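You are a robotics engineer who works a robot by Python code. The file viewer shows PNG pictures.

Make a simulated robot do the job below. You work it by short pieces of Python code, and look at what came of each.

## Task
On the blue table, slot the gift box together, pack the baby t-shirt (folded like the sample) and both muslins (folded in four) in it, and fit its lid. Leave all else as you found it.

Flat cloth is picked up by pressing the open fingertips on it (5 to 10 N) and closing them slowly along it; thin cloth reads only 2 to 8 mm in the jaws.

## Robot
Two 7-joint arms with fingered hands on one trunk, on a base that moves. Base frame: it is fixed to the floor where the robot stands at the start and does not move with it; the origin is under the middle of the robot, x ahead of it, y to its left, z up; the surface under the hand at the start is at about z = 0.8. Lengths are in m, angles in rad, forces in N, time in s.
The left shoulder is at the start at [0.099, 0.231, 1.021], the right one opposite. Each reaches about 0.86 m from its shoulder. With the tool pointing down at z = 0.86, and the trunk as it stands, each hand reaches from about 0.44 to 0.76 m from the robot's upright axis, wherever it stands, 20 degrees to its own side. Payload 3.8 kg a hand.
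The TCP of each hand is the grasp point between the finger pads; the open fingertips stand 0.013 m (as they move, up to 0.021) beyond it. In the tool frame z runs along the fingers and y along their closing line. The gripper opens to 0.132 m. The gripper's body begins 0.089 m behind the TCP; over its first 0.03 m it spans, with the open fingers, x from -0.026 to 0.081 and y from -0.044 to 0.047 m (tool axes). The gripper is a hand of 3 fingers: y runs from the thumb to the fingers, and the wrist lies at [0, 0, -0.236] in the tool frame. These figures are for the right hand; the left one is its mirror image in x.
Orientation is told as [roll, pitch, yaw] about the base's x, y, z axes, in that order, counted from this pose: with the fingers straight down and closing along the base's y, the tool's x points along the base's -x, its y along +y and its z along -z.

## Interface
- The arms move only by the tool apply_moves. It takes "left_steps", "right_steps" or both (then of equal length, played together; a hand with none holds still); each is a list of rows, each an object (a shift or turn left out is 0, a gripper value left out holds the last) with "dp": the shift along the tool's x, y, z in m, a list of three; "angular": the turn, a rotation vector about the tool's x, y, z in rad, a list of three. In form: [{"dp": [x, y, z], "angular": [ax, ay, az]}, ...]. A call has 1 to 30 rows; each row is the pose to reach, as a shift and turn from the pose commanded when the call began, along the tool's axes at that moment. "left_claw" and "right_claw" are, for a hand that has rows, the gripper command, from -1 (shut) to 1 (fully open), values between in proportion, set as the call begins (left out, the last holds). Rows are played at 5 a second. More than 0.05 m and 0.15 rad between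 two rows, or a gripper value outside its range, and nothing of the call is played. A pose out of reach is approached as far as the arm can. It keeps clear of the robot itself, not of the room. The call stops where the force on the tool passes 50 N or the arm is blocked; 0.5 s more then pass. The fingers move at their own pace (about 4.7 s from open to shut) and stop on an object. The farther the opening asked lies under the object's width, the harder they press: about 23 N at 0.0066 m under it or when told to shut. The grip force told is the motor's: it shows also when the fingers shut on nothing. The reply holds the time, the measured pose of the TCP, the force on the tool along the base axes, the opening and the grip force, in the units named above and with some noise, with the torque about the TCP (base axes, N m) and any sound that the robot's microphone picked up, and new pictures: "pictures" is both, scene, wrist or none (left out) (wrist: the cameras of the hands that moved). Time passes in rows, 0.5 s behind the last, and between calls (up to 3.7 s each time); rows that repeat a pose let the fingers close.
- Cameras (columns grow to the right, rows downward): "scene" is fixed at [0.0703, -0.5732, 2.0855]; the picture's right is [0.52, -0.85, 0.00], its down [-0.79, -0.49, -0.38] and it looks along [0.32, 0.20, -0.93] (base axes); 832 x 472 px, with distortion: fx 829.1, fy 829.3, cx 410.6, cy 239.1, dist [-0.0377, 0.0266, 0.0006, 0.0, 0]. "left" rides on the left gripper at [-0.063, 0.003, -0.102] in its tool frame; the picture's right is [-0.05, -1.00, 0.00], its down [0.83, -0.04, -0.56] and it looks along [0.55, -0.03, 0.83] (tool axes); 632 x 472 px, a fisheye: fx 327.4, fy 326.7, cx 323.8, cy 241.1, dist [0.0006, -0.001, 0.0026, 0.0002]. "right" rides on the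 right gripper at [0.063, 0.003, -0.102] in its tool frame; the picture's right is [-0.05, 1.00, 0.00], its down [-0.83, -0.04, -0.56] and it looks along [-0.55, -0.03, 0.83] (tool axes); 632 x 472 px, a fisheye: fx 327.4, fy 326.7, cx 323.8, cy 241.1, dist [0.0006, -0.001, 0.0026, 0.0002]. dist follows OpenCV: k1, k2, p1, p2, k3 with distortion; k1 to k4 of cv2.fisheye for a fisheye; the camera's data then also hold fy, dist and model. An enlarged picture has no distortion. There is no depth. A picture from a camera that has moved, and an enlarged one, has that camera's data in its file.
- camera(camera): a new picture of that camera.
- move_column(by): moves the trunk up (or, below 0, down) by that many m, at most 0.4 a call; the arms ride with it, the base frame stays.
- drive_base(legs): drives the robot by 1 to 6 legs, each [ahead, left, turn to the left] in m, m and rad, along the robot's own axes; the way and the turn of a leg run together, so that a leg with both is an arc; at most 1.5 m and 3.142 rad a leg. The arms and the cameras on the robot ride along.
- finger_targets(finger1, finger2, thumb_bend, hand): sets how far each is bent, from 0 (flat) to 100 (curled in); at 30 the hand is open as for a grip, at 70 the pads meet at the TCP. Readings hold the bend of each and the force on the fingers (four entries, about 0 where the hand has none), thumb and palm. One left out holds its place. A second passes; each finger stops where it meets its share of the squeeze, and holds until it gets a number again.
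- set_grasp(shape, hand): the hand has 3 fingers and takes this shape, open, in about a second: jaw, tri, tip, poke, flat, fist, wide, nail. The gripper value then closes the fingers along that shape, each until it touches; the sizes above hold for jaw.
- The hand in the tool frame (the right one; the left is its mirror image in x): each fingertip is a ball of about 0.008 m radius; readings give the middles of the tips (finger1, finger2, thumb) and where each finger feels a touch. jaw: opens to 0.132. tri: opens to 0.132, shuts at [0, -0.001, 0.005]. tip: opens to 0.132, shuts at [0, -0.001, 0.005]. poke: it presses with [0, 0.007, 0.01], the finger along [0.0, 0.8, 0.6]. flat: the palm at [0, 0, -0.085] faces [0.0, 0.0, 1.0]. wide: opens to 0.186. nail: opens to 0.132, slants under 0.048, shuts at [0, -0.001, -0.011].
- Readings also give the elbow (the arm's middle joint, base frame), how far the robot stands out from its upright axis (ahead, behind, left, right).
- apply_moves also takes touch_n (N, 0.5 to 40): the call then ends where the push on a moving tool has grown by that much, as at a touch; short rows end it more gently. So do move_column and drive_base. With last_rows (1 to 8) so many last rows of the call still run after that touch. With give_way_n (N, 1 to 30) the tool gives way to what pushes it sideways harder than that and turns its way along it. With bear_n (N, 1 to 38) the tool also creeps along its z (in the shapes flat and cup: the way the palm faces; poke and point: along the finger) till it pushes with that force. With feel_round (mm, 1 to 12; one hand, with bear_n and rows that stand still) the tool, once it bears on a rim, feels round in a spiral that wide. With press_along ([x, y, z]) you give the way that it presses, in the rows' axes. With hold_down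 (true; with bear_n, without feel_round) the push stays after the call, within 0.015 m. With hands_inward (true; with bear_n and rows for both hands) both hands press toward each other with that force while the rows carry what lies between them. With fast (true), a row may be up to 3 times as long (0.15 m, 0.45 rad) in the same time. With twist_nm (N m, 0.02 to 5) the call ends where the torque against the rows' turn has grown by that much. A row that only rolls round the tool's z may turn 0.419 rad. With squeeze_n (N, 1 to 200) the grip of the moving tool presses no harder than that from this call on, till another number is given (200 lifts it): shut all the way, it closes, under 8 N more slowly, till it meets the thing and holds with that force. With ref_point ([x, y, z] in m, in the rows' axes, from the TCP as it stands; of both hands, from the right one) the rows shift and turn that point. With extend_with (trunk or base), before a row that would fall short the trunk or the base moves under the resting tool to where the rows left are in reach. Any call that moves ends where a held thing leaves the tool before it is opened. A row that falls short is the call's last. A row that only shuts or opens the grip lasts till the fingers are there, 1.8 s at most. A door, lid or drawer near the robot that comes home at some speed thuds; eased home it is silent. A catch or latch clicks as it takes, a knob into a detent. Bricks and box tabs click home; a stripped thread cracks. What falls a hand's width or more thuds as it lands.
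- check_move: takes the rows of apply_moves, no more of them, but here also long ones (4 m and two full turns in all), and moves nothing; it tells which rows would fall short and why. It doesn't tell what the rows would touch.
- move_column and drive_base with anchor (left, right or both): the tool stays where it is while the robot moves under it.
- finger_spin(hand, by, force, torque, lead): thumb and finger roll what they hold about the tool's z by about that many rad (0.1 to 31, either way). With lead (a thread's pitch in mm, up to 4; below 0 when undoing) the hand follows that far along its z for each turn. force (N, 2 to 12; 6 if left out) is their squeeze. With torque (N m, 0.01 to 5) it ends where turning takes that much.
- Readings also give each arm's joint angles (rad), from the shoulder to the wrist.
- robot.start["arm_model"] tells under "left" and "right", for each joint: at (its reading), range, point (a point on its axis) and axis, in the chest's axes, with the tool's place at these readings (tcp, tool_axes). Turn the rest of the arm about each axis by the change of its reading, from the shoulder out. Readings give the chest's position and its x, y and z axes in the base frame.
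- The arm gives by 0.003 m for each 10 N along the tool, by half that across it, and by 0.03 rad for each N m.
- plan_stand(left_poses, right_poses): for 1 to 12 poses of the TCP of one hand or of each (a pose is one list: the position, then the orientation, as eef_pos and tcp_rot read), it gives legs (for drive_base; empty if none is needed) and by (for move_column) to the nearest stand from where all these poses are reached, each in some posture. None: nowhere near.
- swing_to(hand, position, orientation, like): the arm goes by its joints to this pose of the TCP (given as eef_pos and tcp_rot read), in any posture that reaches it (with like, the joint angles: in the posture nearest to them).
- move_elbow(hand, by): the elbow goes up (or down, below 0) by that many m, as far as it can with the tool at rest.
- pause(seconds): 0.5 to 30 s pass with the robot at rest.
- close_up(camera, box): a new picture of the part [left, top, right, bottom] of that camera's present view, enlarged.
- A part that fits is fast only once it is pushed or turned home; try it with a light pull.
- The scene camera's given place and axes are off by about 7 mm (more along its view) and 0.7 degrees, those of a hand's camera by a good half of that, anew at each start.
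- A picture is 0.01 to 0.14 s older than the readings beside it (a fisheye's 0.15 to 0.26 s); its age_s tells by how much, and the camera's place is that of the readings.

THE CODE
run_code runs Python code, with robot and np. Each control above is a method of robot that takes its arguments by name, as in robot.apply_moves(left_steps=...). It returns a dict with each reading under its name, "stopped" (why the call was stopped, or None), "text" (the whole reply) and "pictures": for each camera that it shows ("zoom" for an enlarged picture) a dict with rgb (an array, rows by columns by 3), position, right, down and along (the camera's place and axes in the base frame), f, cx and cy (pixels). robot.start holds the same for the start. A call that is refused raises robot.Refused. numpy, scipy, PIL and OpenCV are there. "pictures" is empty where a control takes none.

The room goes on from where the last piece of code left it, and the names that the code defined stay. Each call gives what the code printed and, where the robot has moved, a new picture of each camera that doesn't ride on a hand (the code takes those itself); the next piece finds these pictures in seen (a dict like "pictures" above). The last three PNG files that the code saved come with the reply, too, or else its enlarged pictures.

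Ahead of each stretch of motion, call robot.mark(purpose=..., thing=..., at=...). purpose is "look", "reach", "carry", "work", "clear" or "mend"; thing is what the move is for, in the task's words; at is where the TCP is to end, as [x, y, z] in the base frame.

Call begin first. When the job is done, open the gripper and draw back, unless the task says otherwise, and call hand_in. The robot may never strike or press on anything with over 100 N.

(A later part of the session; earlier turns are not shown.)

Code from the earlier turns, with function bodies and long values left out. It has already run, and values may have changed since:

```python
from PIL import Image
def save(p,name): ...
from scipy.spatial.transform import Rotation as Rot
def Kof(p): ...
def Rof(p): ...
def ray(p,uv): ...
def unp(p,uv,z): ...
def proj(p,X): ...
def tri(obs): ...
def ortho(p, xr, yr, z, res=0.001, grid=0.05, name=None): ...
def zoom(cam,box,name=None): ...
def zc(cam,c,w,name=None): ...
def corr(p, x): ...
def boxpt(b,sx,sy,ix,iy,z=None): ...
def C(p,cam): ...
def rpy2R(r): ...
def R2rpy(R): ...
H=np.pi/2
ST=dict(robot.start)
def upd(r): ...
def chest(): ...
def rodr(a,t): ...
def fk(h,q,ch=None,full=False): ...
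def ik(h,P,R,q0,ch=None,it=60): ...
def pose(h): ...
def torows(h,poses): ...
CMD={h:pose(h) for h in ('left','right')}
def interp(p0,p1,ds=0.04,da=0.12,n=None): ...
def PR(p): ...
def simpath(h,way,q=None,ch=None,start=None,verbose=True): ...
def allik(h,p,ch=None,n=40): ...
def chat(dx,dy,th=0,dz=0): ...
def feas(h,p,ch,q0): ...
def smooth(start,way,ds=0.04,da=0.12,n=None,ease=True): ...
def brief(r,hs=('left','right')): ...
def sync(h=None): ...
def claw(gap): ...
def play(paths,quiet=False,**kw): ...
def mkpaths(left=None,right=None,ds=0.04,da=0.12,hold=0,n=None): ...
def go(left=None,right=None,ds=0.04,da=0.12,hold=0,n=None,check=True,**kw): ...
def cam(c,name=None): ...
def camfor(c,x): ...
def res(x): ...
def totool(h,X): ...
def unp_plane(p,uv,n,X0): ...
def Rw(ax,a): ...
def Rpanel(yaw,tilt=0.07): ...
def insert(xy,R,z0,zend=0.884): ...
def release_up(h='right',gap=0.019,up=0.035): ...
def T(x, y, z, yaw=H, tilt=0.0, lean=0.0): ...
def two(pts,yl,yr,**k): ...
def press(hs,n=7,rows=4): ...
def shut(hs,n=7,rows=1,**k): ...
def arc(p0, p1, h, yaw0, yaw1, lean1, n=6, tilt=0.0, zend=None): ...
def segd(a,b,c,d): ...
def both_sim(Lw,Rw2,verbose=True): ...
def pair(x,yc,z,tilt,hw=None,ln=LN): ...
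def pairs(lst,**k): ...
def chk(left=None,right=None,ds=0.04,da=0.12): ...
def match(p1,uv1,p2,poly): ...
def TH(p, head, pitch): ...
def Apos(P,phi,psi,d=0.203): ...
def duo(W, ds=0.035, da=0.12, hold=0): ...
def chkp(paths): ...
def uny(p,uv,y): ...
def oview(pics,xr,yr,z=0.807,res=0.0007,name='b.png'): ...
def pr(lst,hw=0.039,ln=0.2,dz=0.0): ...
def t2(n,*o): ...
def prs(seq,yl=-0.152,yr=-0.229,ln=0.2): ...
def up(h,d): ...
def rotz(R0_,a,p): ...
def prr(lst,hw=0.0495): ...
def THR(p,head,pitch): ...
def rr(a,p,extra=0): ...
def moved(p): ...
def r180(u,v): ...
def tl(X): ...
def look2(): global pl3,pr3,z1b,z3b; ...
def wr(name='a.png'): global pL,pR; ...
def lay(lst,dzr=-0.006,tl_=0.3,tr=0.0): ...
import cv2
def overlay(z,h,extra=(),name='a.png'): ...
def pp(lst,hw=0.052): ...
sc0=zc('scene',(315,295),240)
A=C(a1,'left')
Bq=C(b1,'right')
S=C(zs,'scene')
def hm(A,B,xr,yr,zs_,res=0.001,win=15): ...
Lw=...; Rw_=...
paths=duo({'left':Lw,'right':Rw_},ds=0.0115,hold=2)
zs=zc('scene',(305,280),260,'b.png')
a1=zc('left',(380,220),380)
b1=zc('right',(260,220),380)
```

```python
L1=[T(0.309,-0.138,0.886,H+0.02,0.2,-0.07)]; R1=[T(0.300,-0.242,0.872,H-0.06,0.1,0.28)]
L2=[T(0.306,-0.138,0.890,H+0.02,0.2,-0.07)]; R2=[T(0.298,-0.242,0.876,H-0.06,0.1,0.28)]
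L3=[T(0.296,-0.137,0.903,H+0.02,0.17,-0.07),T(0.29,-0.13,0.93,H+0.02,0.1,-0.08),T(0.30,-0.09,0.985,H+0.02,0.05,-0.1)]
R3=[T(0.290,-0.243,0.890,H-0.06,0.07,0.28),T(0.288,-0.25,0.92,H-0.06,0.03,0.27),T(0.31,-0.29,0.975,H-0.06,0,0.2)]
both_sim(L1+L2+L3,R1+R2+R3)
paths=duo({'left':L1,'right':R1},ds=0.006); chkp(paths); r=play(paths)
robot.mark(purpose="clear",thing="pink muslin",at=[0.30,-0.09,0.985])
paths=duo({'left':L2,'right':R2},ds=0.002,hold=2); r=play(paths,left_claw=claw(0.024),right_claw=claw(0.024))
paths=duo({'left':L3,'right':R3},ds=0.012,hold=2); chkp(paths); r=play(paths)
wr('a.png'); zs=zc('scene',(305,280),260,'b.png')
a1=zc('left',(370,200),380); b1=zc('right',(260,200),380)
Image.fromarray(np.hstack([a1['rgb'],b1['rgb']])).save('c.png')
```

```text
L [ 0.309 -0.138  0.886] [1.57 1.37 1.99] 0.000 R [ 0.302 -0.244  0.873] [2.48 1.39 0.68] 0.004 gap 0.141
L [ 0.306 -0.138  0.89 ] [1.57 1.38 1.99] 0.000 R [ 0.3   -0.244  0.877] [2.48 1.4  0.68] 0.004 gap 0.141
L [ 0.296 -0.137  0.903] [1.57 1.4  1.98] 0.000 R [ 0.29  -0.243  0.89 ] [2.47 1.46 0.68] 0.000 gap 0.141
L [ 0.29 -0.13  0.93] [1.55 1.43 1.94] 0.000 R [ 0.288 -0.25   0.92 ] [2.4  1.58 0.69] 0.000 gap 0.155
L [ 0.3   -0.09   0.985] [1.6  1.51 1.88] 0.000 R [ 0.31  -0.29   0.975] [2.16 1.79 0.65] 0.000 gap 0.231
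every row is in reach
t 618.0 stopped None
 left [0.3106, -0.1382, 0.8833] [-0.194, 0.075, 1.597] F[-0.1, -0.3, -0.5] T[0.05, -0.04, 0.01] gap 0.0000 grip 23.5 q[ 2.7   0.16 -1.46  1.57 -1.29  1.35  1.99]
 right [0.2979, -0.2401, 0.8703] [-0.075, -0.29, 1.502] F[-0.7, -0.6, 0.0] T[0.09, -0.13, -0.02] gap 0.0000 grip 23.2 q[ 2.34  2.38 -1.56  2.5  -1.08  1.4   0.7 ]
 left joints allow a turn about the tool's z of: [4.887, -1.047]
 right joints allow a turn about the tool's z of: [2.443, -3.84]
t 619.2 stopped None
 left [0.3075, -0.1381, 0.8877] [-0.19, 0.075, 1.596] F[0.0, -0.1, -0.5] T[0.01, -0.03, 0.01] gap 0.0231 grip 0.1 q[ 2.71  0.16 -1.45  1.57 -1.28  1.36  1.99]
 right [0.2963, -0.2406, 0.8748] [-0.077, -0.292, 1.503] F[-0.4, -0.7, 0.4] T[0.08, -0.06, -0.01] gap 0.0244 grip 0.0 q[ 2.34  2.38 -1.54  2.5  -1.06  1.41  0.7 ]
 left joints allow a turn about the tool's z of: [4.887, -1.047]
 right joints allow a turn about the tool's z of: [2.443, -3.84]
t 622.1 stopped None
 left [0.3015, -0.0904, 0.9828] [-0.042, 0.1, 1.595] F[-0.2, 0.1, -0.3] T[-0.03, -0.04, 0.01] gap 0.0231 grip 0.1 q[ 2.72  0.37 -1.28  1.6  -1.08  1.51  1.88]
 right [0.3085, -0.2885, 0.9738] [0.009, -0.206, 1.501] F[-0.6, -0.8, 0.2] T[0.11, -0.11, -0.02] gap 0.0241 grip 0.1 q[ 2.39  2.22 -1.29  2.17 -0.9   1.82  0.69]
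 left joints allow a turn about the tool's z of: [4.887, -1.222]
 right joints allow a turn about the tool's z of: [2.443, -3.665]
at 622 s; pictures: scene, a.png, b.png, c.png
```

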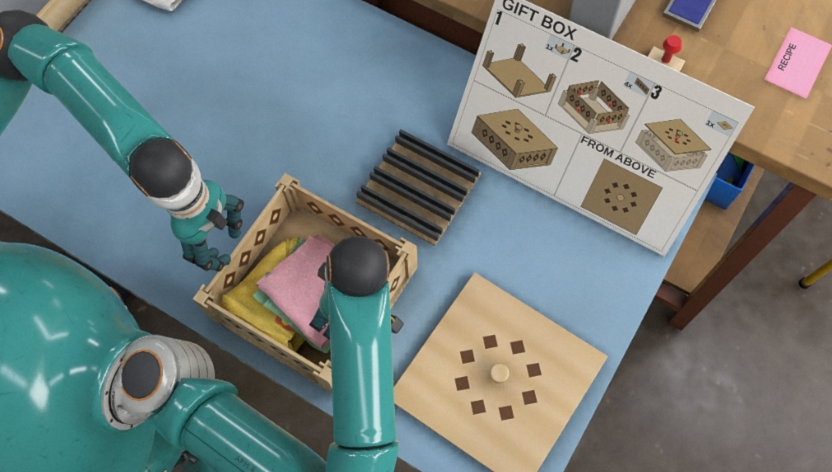

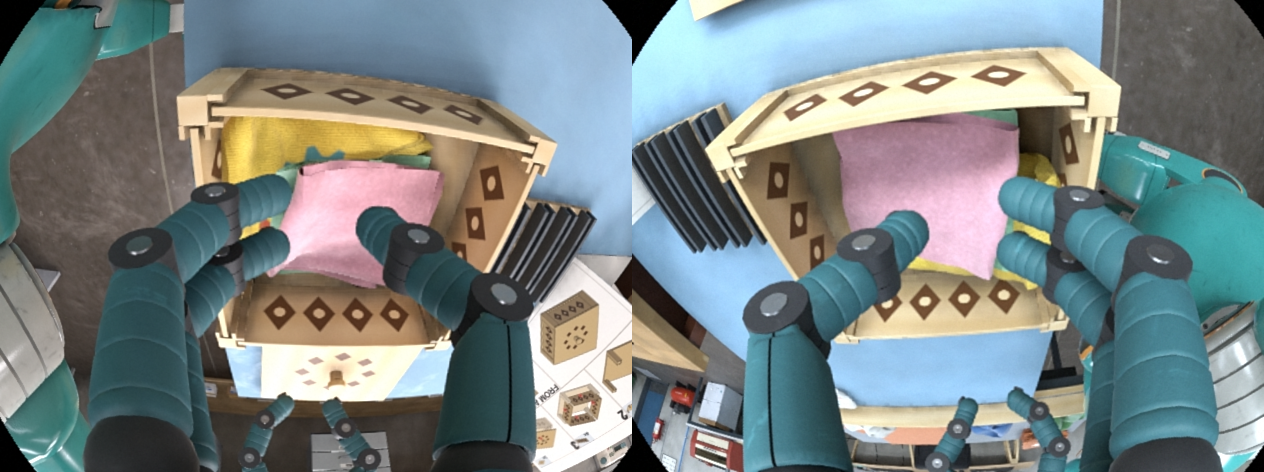

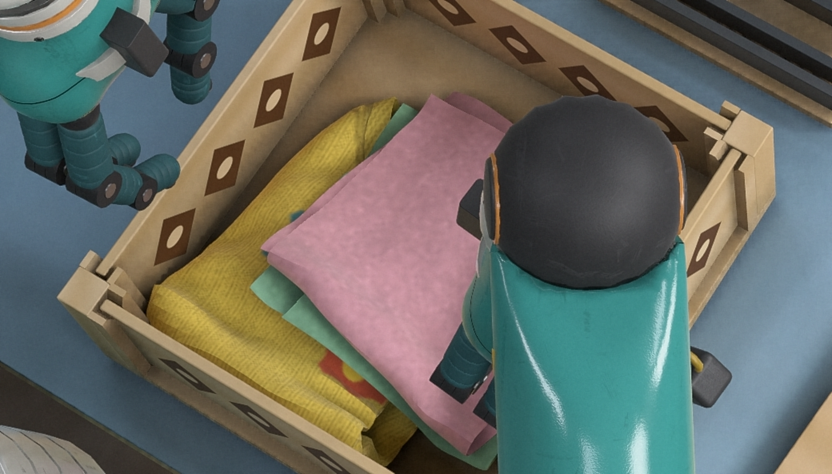

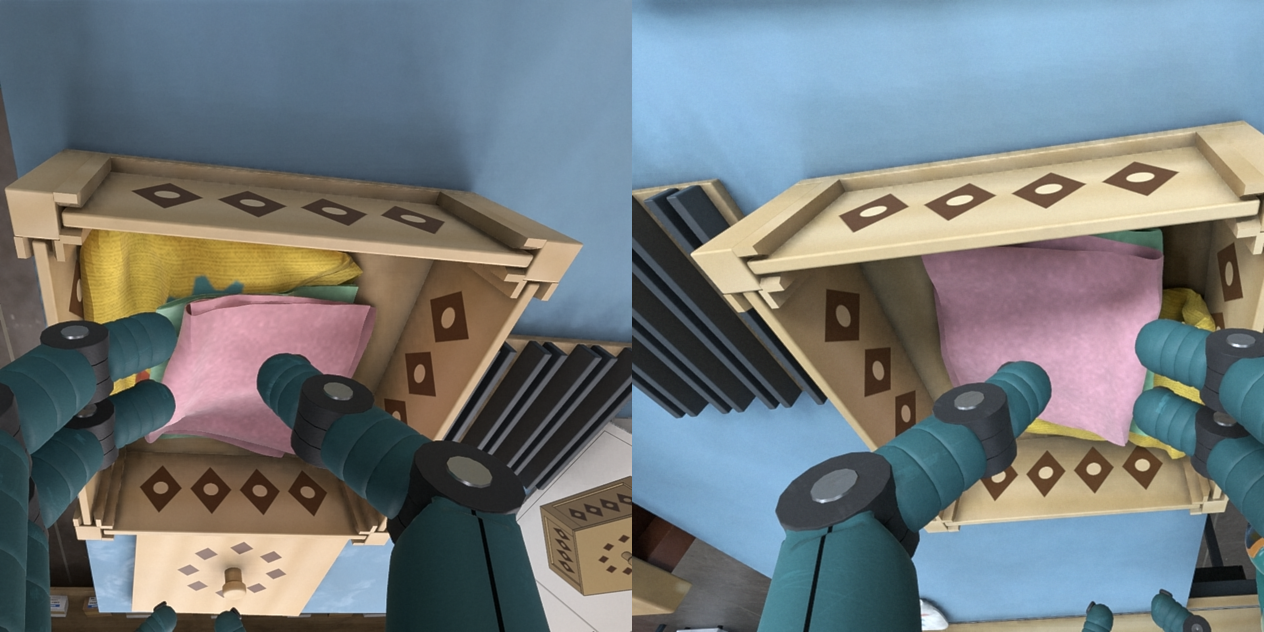

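```python
A=C(a1,'left'); Bq=C(b1,'right'); S=C(zs,'scene')
t2('pink near-left',(A,(189,303)),(Bq,(495,446)),(S,(261,248)))
t2('pink near-right',(A,(146,440)),(Bq,(531,258)))
t2('pink far-left',(A,(375,307)),(S,(432,95)))
t2('post NL',(A,(5,189)),(Bq,(597,511)),(S,(57,297)))
t2('post FL',(A,(584,244)),(Bq,(289,532)))
t2('post NR',(A,(75,538)),(S,(57,297)))
t2('post FR',(A,(391,544)),(Bq,(59,252)),(S,(773,127)))
zb=zc('scene',(670,150),110,'a.png'); zl=zc('scene',(498,375),250,'b.png'); zl2=zc('left',(335,372),180,'c.png')
```

```text
pink near-left [ 0.294 -0.122  0.872] [0.0021 0.0004 0.0018]
pink near-right [ 0.264 -0.259  0.844] [0.0012 0.0012]
pink far-left [ 0.418 -0.136  0.832] [0.0001 0.0001]
post NL [ 0.218 -0.064  0.902] [0.0005 0.0017 0.0018]
post FL [ 0.473 -0.068  0.899] [0.0033 0.0033]
post NR [ 0.233 -0.118  1.013] [0.0289 0.0289]
post FR [ 0.469 -0.315  0.9  ] [0.0007 0.0015 0.0013]
at 622 s; pictures: a.png, b.png, c.png
```

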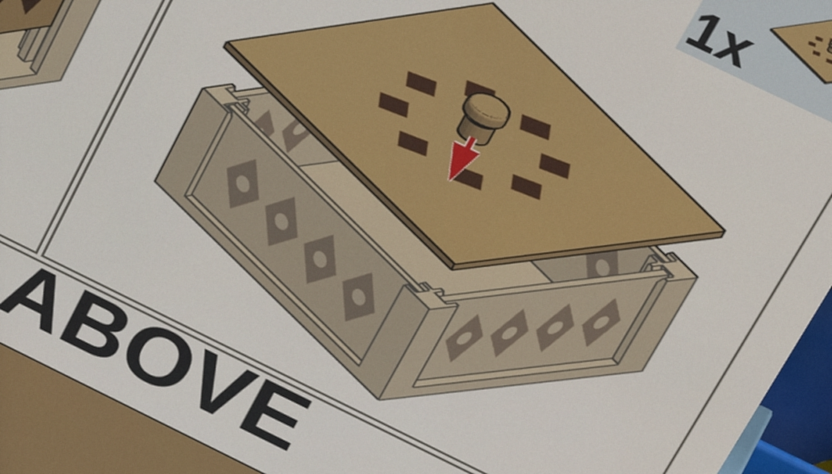

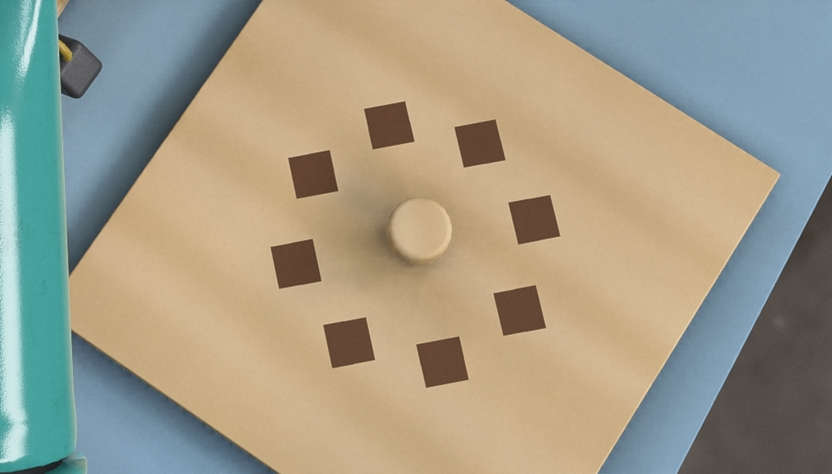

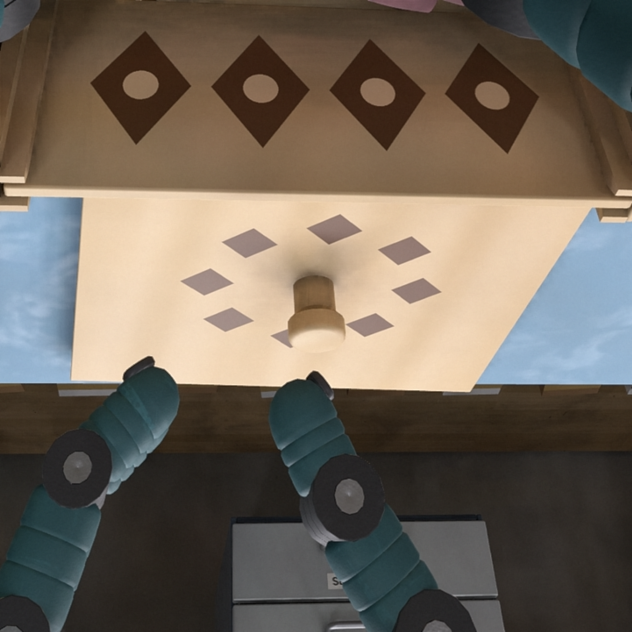

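```python
Z=C(zl,'scene'); Z2=C(zl2,'left')
dia_s=[(389,125.5),(480,143.5),(534,219.5),(519.5,310),(442,362),(349,342.5),(296,263.5),(313.5,174)]
X=unp(Z,dia_s,0.819); print(np.round(X.mean(0),4)); print(np.round(X,4))
dia_l=[(334,229),(405,250),(416,290),(369,325),None,(229,319),(206,281),(249,243)]
for k in range(8):
    o=[(Z,dia_s[(i+k)%8]) for i in range(8)]
    res=[tri([o[i],(Z2,dia_l[i])]) for i in range(8) if dia_l[i]]
    e=np.mean([r_[1][0] for r_ in res])
    if e<0.004: print(k,e,np.round([r_[0] for r_ in res],4))
t2('knob top',(Z,(421,229)),(Z2,(317,337)))
c=unp(Z,[(779,174.5),(507,0),(597,473),(262,0),(70,275),(72,331),(277,473)],0.819); print(np.round(c,4))
print('yaws',np.arctan2(*(c[1]-c[0])[[1,0]])-H, np.arctan2(*(c[0]-c[2])[[1,0]]), np.arctan2(*(c[3]-c[4])[[1,0]]), np.arctan2(*(c[5]-c[6])[[1,0]])-H)
print(np.round(unp(Z2,[(71,380),(472,391),(82,198),(592,210)],0.819),4))
```

```text
[ 0.3708 -0.5177  0.819 ]
[[ 0.4137 -0.4801  0.819 ]
 [ 0.4279 -0.5216  0.819 ]
 [ 0.4083 -0.5607  0.819 ]
 [ 0.367  -0.5747  0.819 ]
 [ 0.3275 -0.5552  0.819 ]
 [ 0.3136 -0.5139  0.819 ]
 [ 0.3333 -0.4746  0.819 ]
 [ 0.3748 -0.4607  0.819 ]]
7 0.0028986823333537757 [[ 0.3714 -0.461   0.8211]
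 [ 0.4105 -0.4805  0.8209]
 [ 0.4243 -0.522   0.8209]
 [ 0.4044 -0.5609  0.8215]
 [ 0.3243 -0.5551  0.8211]
 [ 0.3101 -0.5138  0.8209]
 [ 0.3299 -0.4747  0.8213]]
knob top [ 0.367 -0.519  0.848] [0.0028 0.0028]
[[ 0.4861 -0.6501  0.819 ]
 [ 0.4977 -0.4992  0.819 ]
 [ 0.3191 -0.6395  0.819 ]
 [ 0.4375 -0.3967  0.819 ]
 [ 0.2748 -0.3861  0.819 ]
 [ 0.2528 -0.4005  0.819 ]
 [ 0.2451 -0.5145  0.819 ]]
yaws -0.07652219374752711 -0.06359918631479157 -0.06501437867341654 -0.06785204287217206
[[ 0.2313 -0.6357  0.819 ]
 [ 0.4813 -0.6525  0.819 ]
 [ 0.2451 -0.4387  0.819 ]
 [ 0.4965 -0.443   0.819 ]]
at 622 s; pictures: none, as the robot has not moved
```

```python
robot.mark(purpose="reach",thing="lid",at=[0.369,-0.518,0.834])
Lw=[T(0.325,-0.03,0.99,H,0.02,-0.4),T(0.345,0.025,0.965,H,0,-0.8)]
Rw_=[T(0.345,-0.42,0.955,H-0.067,0,0.09),T(0.369,-0.518,0.875,H-0.067,0,0)]
both_sim(Lw,Rw_)
paths=duo({'left':Lw,'right':Rw_},ds=0.03,da=0.1,hold=3); print(chkp(paths)); r=play(paths,right_claw=claw(0.056))
wr('a.png'); b1=zc('right',(325,230),260); overlay(b1,'right',extra=[(0.369,-0.518,0.8465),(0.369,-0.518,0.819)],name='b.png')
oview([C(pR,'right')],(0.20,0.54),(-0.68,-0.34),z=0.819,res=0.0005,name='c.png')
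```

```text
L [ 0.325 -0.03   0.99 ] [1.98 1.21 1.84] 0.000 R [ 0.345 -0.42   0.955] [1.84 1.88 0.27] 0.000 gap 0.439
L [0.345 0.025 0.965] [2.32 0.71 1.67] 0.000 R [ 0.369 -0.518  0.875] [ 1.62  1.68 -0.01] 0.000 gap 0.603
every row is in reach
12
t 624.7 stopped None
 left [0.3458, 0.0253, 0.9629] [0.005, 0.798, 1.579] F[0.3, -0.4, -0.3] T[-0.02, 0.03, -0.02] gap 0.0231 grip 0.1 q[ 2.16  1.14 -1.06  2.32 -1.33  0.89  1.76]
 right [0.3659, -0.5166, 0.8725] [0.002, 0.0, 1.497] F[-0.3, -0.5, 0.4] T[0.06, -0.06, 0.0] gap 0.0554 grip 0.1 q[ 2.16  2.2  -1.6   1.64 -1.33  1.61 -0.02]
 left joints allow a turn about the tool's z of: [4.712, -1.745]
 right joints allow a turn about the tool's z of: [2.967, -2.967]
at 625 s; pictures: scene, a.png, b.png, c.png
```

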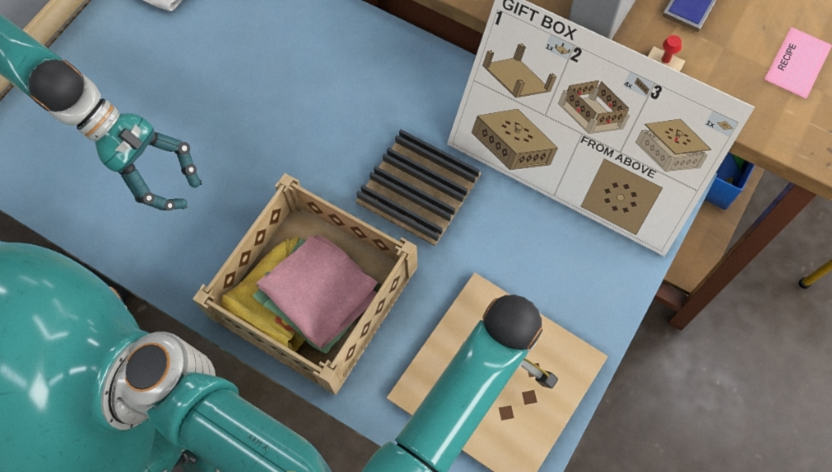

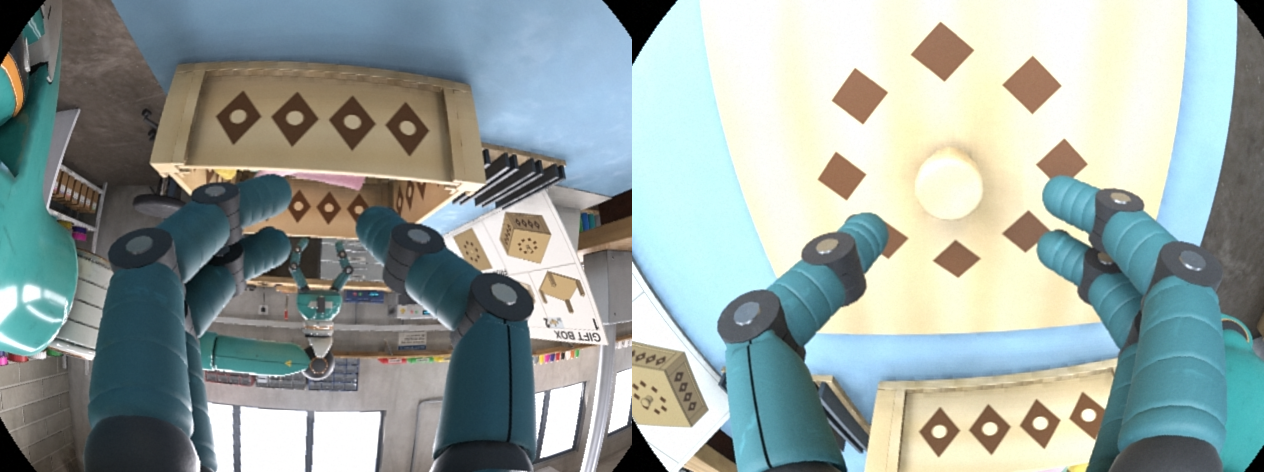

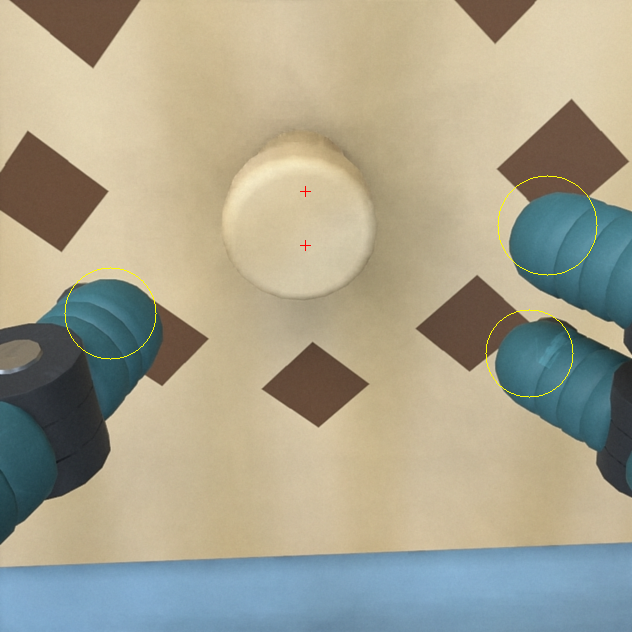

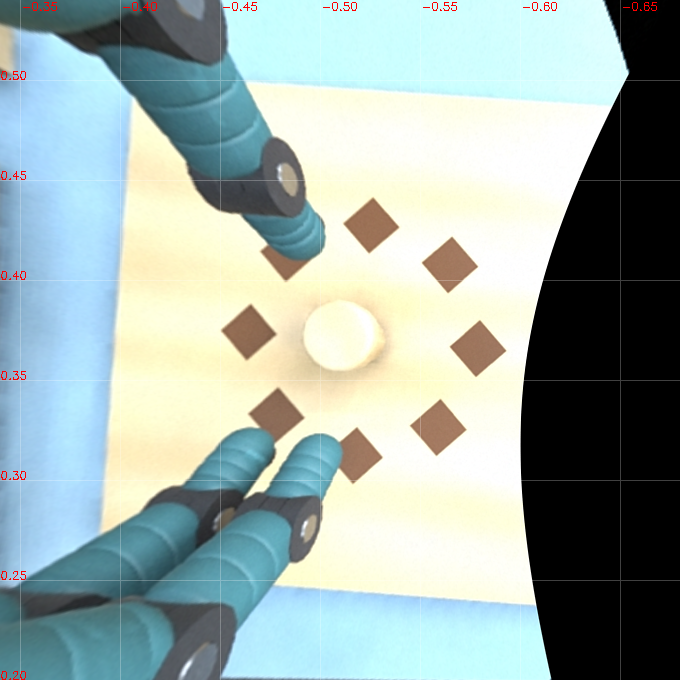

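```python
paths=duo({'right':[T(0.3683,-0.521,0.8365,H-0.062,0,0)]},ds=0.012); r=play(paths,right_claw=claw(0.044))
r=play({'right':[CMD['right']]*6},right_claw=-1)
print(ST['right_fingertips'],ST['right_touch'],ST['right_finger forces'])
wr('a.png'); b1=zc('right',(325,230),260,'b.png'); zc('left',(320,250),80,'c.png')
```

```text
t 626.0 stopped None
 right [0.3684, -0.5209, 0.8363] [0.003, 0.0, 1.506] F[-0.5, -0.7, 0.5] T[0.09, -0.09, 0.0] gap 0.0436 grip 0.0 q[ 2.11  2.18 -1.68  1.64 -1.32  1.49 -0.04]
 right joints allow a turn about the tool's z of: [2.967, -2.967]
t 628.5 stopped None
 right [0.3681, -0.5211, 0.8354] [0.004, -0.002, 1.511] F[-0.5, -0.8, 0.4] T[0.08, -0.05, -0.01] gap 0.0182 grip 23.3 q[ 2.11  2.19 -1.68  1.64 -1.32  1.49 -0.05]
 right joints allow a turn about the tool's z of: [2.967, -2.967]
[[0.0117, 0.012, 0.0044], [-0.0122, 0.0112, 0.0041], [0.0001, -0.0173, 0.002]] [[0.0082, 0.0087, 0.0028], [-0.0082, 0.0106, 0.0011], [0.0006, -0.013, -0.0023]] [11.7, 11.6, 0.0, 0.1, 19.1, 0.0]
at 629 s; pictures: scene, a.png, b.png, c.png
```

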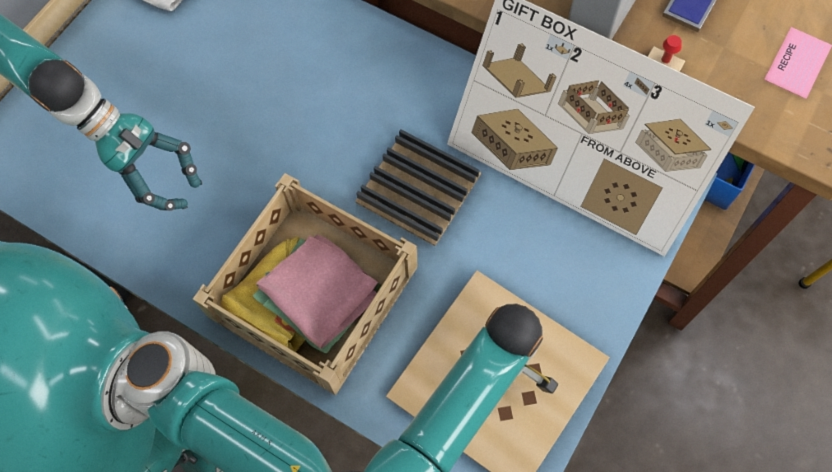

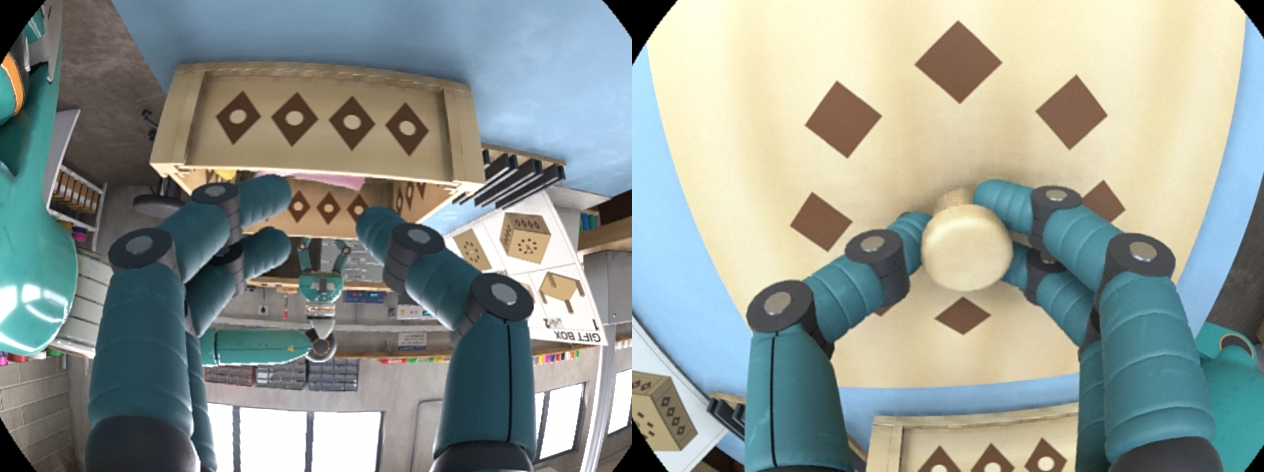

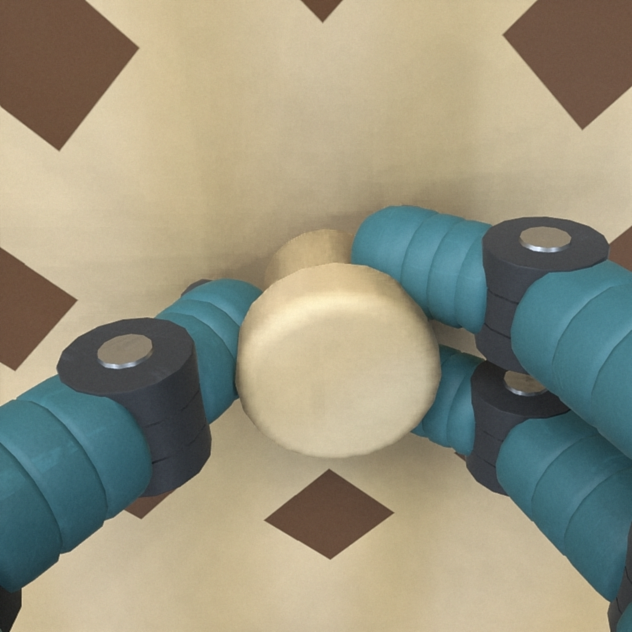

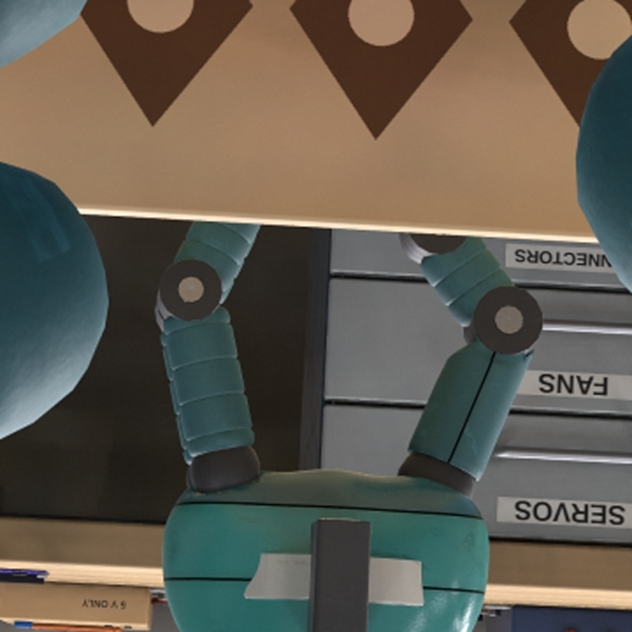

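```python
robot.mark(purpose="carry",thing="lid",at=[0.344,-0.188,0.92])
Rw_=[T(0.368,-0.520,0.86,H-0.06,0,0),T(0.365,-0.508,0.93,H-0.035,0,0),T(0.36,-0.47,0.975,H-0.01,0,0)]
paths=duo({'right':Rw_},ds=0.016,hold=2); chkp(paths); r=play(paths)
print(ST['right_fingertips'],ST['right_finger forces'])
wr('a.png'); zl2=zc('left',(320,265),260); Image.fromarray(np.rot90(zl2['rgb'],2)).save('b.png')
```

```text
t 631.1 stopped None
 right [0.3599, -0.4709, 0.9752] [0.0, -0.005, 1.562] F[-0.6, -0.8, -2.4] T[0.11, -0.11, 0.0] gap 0.0178 grip 22.9 q[ 2.23  2.16 -1.31  1.66 -1.29  1.94  0.07]
 right joints allow a turn about the tool's z of: [2.967, -2.967]
[[0.0117, 0.012, 0.0044], [-0.0122, 0.0112, 0.0041], [0.0001, -0.0173, 0.002]] [11.8, 12.2, 0.1, 0.0, 18.4, 0.1]
at 631 s; pictures: scene, a.png, b.png
```

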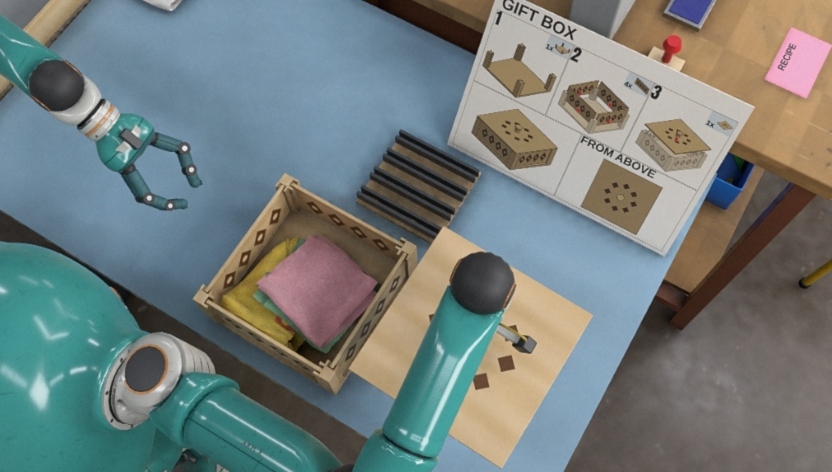

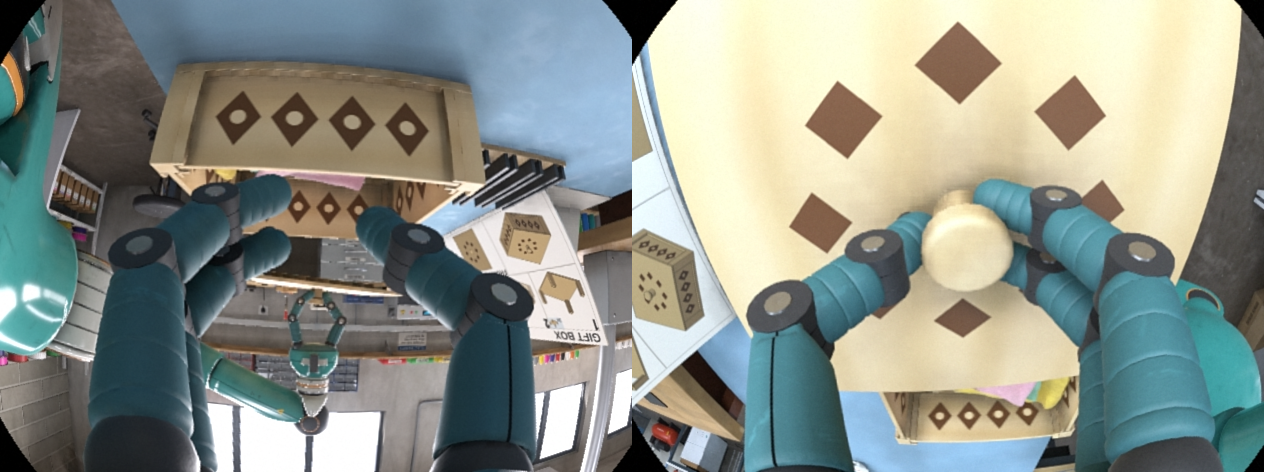

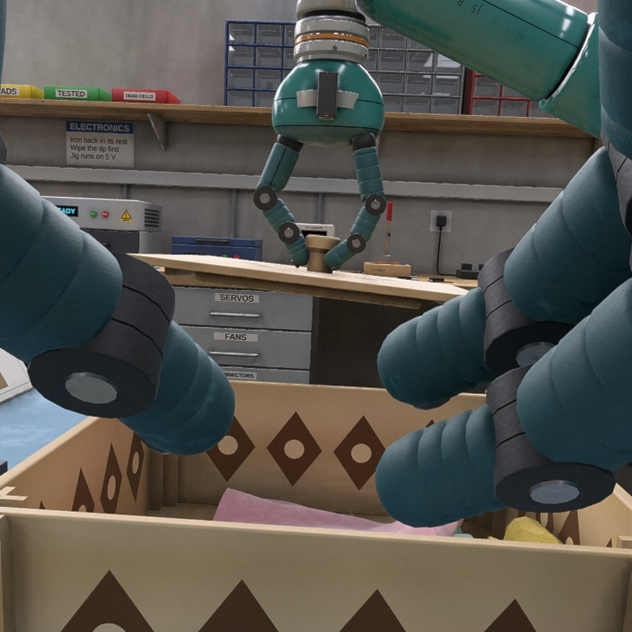

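```python
zl3=zc('left',(320,285),150); Image.fromarray(np.rot90(zl3['rgb'],2)).save('a.png')
zs=zc('scene',(472,345),440,'b.png')
zr=zc('right',(325,215),560,'c.png')
```

```text
at 631 s; pictures: a.png, b.png, c.png
```

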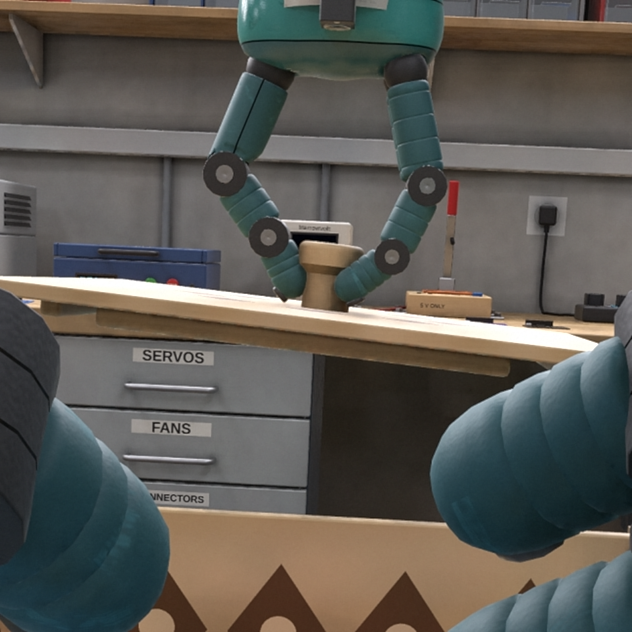

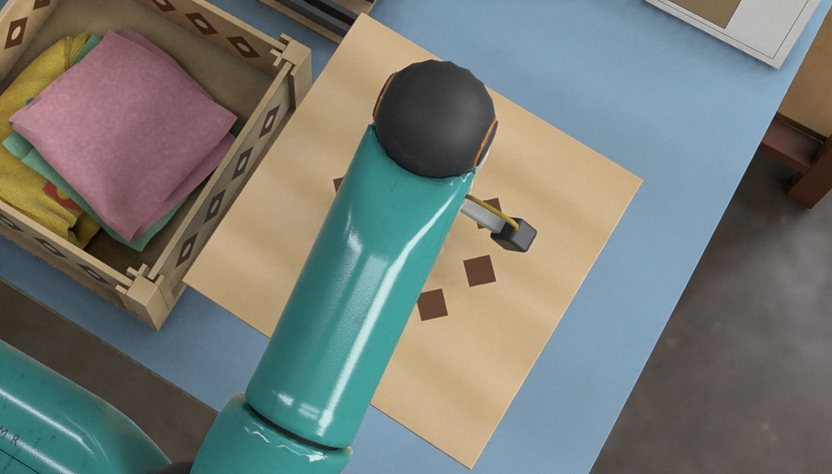

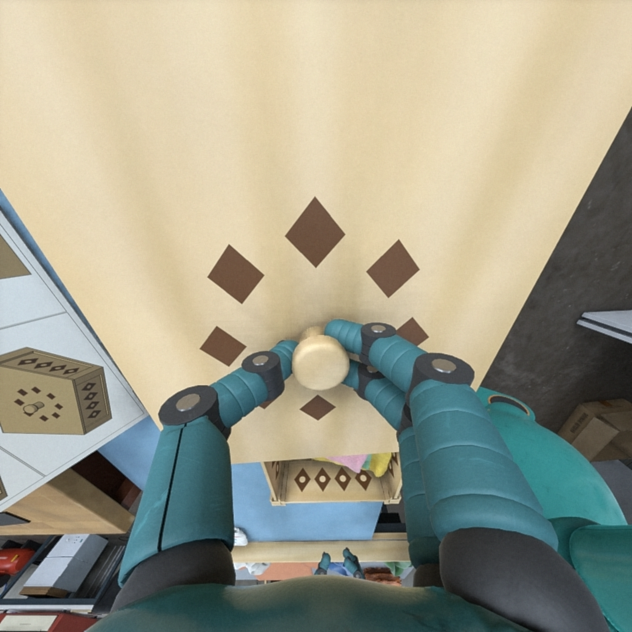

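```python
from scipy.optimize import least_squares
def lidfit(pts,lines,x0,a=0.125):
    def f(x):
        c=x[:3]; R=Rot.from_rotvec(x[3:6]).as_matrix(); o=[]
        for p,uv,q,w in pts:
            X=c+R@np.array(q); d=ray(p,uv)[0]; v=X-np.array(p['position']); o+=list(w*(v-d*(d@v)))
        for p,uv,q1,q2,w in lines:
            X1=c+R@np.array(q1); X2=c+R@np.array(q2); d=ray(p,uv)[0]; n=np.cross(d,X2-X1); n/=np.linalg.norm(n); o.append(w*n@(X1-np.array(p['position'])))
        return np.array(o)
    s=least_squares(f,x0,x_scale=[.001]*3+[.01]*3); return s.x,np.abs(s.fun).max(),np.sqrt((s.fun**2).mean())
a=0.125; rr=0.0572; q=rr/np.sqrt(2)
FL,FR,NR,NL=(a,a,0),(a,-a,0),(-a,-a,0),(-a,a,0)
S=C(zs,'scene'); Rr=C(zr,'right'); Lz=C(zl3,'left')
ptsS=[(S,(362,13),FL,1),(S,(642,180),FR,1),(S,(471,469),NR,1),(S,(183,281),NL,1),(S,(479.5,271),(0,-rr,0),1),(S,(432,304),(-q,-q,0),1)]
ptsR=[(Rr,(315.5,233),(0,-rr,0),1),(Rr,(236,274),(q,-q,0),1),(Rr,(223,345),(rr,0,0),1),(Rr,(318,407),(0,rr,0),1),(Rr,(393,268),(-q,-q,0),1)]
linR=[(Rr,(0,188),FL,FR,1),(Rr,(150,418),FL,FR,1),(Rr,(632,108),NL,NR,1),(Rr,(478,388),NL,NR,1),(Rr,(232,464),NL,FL,1),(Rr,(397,452),NL,FL,1)]
linL=[(Lz,r180(0,290),(-a,a,-0.005),(a,a,-0.005),1),(Lz,r180(550,364),(-a,a,-0.005),(a,a,-0.005),1)]
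x0=np.array([0.36,-0.47,0.96,0,0,0])
P,R=pose('right'); print(P)
for nm,pt,ln in (('scene',ptsS,[]),('right',ptsR,linR),('all',ptsS+ptsR,linR+linL)):
    x,mx,rms=lidfit(pt,ln,x0); print(nm,np.round(x,4),round(mx,4),round(rms,4),'rel',np.round(x[:3]-P,4))
print(np.round(uny(Lz,[r180(0,290),r180(550,364),r180(0,277),r180(97,323),r180(510,376),r180(97,310)],-0.346),4))
```

```text
[ 0.3599 -0.4709  0.9752]
scene [ 0.3623 -0.4675  0.9576  0.0251 -0.0673 -0.0389] 0.0005 0.0002 rel [ 0.0024  0.0034 -0.0176]
right [ 0.3595 -0.4719  0.9653  0.0219 -0.0652 -0.0452] 0.0004 0.0002 rel [-0.0004 -0.001  -0.0099]
all [ 0.36   -0.4697  0.9647  0.0208 -0.0676 -0.0417] 0.0028 0.0011 rel [ 0.0001  0.0012 -0.0105]
[[ 0.4733 -0.346   0.9722]
 [ 0.2685 -0.346   0.9547]
 [ 0.4733 -0.346   0.977 ]
 [ 0.4368 -0.346   0.9618]
 [ 0.2828 -0.346   0.9496]
 [ 0.4369 -0.346   0.9666]]
at 631 s; pictures: none, as the robot has not moved
```

```python
zbx=zc('scene',(305,283),400,'a.png'); zlb=zc('left',(318,160),370); Image.fromarray(zlb['rgb']).save('b.png')
cs=[zc('scene',c,80) for c in [(287,183),(408,248),(333,380),(205,297)]]
Image.fromarray(np.vstack([np.hstack([cs[0]['rgb'],cs[1]['rgb']]),np.hstack([cs[3]['rgb'],cs[2]['rgb']])])).save('c.png')
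```

```text
at 631 s; pictures: a.png, b.png, c.png
```

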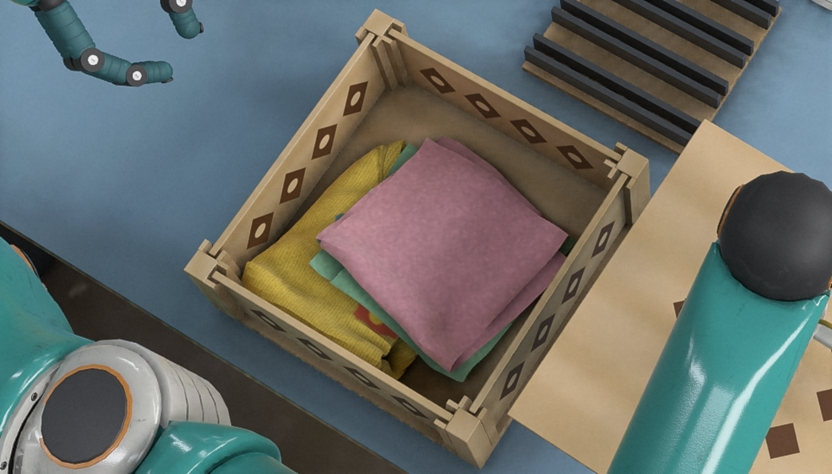

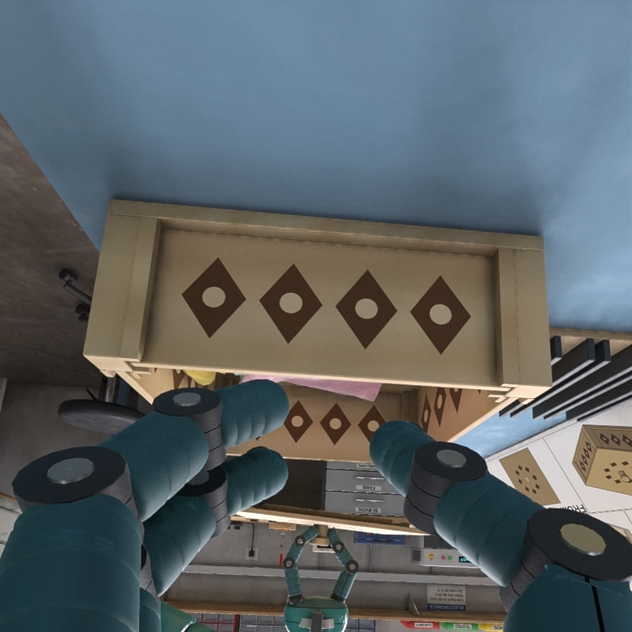

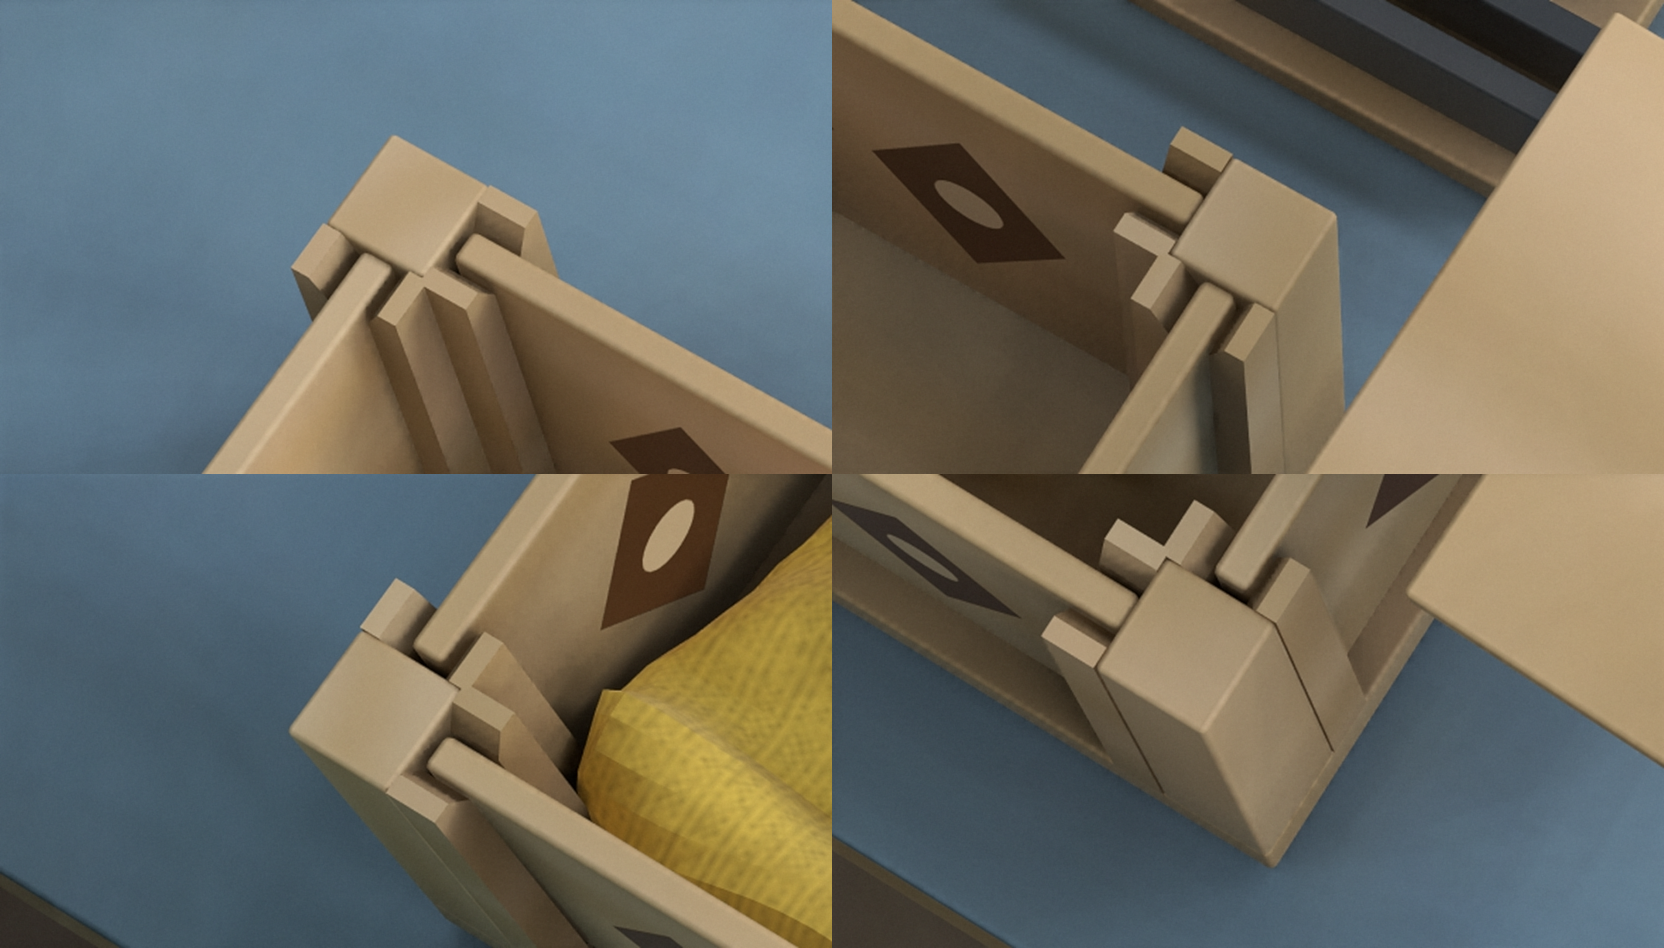

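```python
cc=[C(c_,'scene') for c_ in cs]; Lb=C(zlb,'left')
ptsB=[(cc[0],(394,135),FL,1),(cc[1],(505,214),FR,1),(cc[2],(372,259),NR,1),(cc[3],(289,258),NL,1)]
ptsBL=[(Lb,(84,355),NL,1),(Lb,(551,386),FL,1)]
for nm,pt in (('scene',ptsB),('both',ptsB+ptsBL)):
    x,mx,rms=lidfit(pt,[],np.array([0.344,-0.188,0.9,0,0,0])); print(nm,np.round(x,4),round(mx,4),round(rms,4))
cz=np.array([unp(p,uv,0.9)[0] for p,uv,_,_ in ptsB]); print(np.round(cz,4),cz.mean(0))
print(np.round(unp(Lb,[(84,355),(551,386)],0.9),4),np.round(unp(Lb,[(108,199),(543,236)],0.802),4))
Rlid=Rot.from_rotvec([0.022,-0.066,-0.042]).as_matrix(); clid=np.array([0.3600,-0.4705,0.9645])
P,R=pose('right'); Rrel=R.T@Rlid; crel=R.T@(clid-P); print(crel)
def lidpose(c,yaw,rx=0,ry=0):
    Rl=Rot.from_rotvec([rx,ry,0]).as_matrix()@Rw('z',yaw); Rt=Rl@Rrel.T; return (np.array(c)-Rt@crel,Rt)
Rw_=[lidpose((0.353,-0.38,0.966),-0.015,0.005,-0.02),lidpose((0.346,-0.23,0.955),-0.005),lidpose((0.344,-0.188,0.928),-0.005)]
for w in Rw_: print(np.round(w[0],4))
simpath('right',Rw_)
paths=duo({'right':Rw_},ds=0.018,hold=3); print(chkp(paths))
print({k:v for k,v in ST.items() if 'out' in k or 'chest' in k})
```

```text
scene [ 0.3444 -0.1877  0.8992 -0.0043  0.0002 -0.0064] 0.0001 0.0
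both [ 0.3431 -0.1888  0.9028 -0.0144  0.0007 -0.0067] 0.001 0.0005
[[ 0.4698 -0.0642  0.9   ]
 [ 0.4685 -0.3135  0.9   ]
 [ 0.2186 -0.312   0.9   ]
 [ 0.22   -0.0624  0.9   ]] [ 0.3442 -0.188   0.9   ]
[[ 0.2168 -0.0643  0.9   ]
 [ 0.469  -0.067   0.9   ]] [[ 0.2135 -0.0678  0.802 ]
 [ 0.4718 -0.0706  0.802 ]]
[-0.0003 -0.0001  0.0107]
[ 0.3534 -0.3802  0.9767]
[ 0.3466 -0.2302  0.9657]
[ 0.3446 -0.1882  0.9387]
[ 0.353 -0.38   0.977] [ 2.21  2.11 -1.21  1.92 -1.16  1.97  0.38] err 0.0000 max 0.0000 elbow [ 0.1  -0.46  1.1 ]
[ 0.347 -0.23   0.966] [ 2.3   1.85 -1.16  2.2  -0.98  1.88  0.95] err 0.0000 max 0.0000 elbow [ 0.18 -0.45  1.11]
[ 0.345 -0.188  0.939] [ 2.25  1.75 -1.15  2.29 -1.    1.78  1.1 ] err 0.0000 max 0.0000 elbow [ 0.21 -0.43  1.11]
20
{'stands out': [0.44, 0.29, 0.47, 0.64], 'chest position': [0.0481, 0.0853, 1.006], 'chest axes': [[0.8457, 0.0043, -0.5336], [-0.005, 1.0, 0.0002], [0.5336, 0.0025, 0.8457]], "left joints allow a turn about the tool's z of": [4.712, -1.745], "right joints allow a turn about the tool's z of": [2.967, -2.967]}
at 631 s; pictures: scene
```

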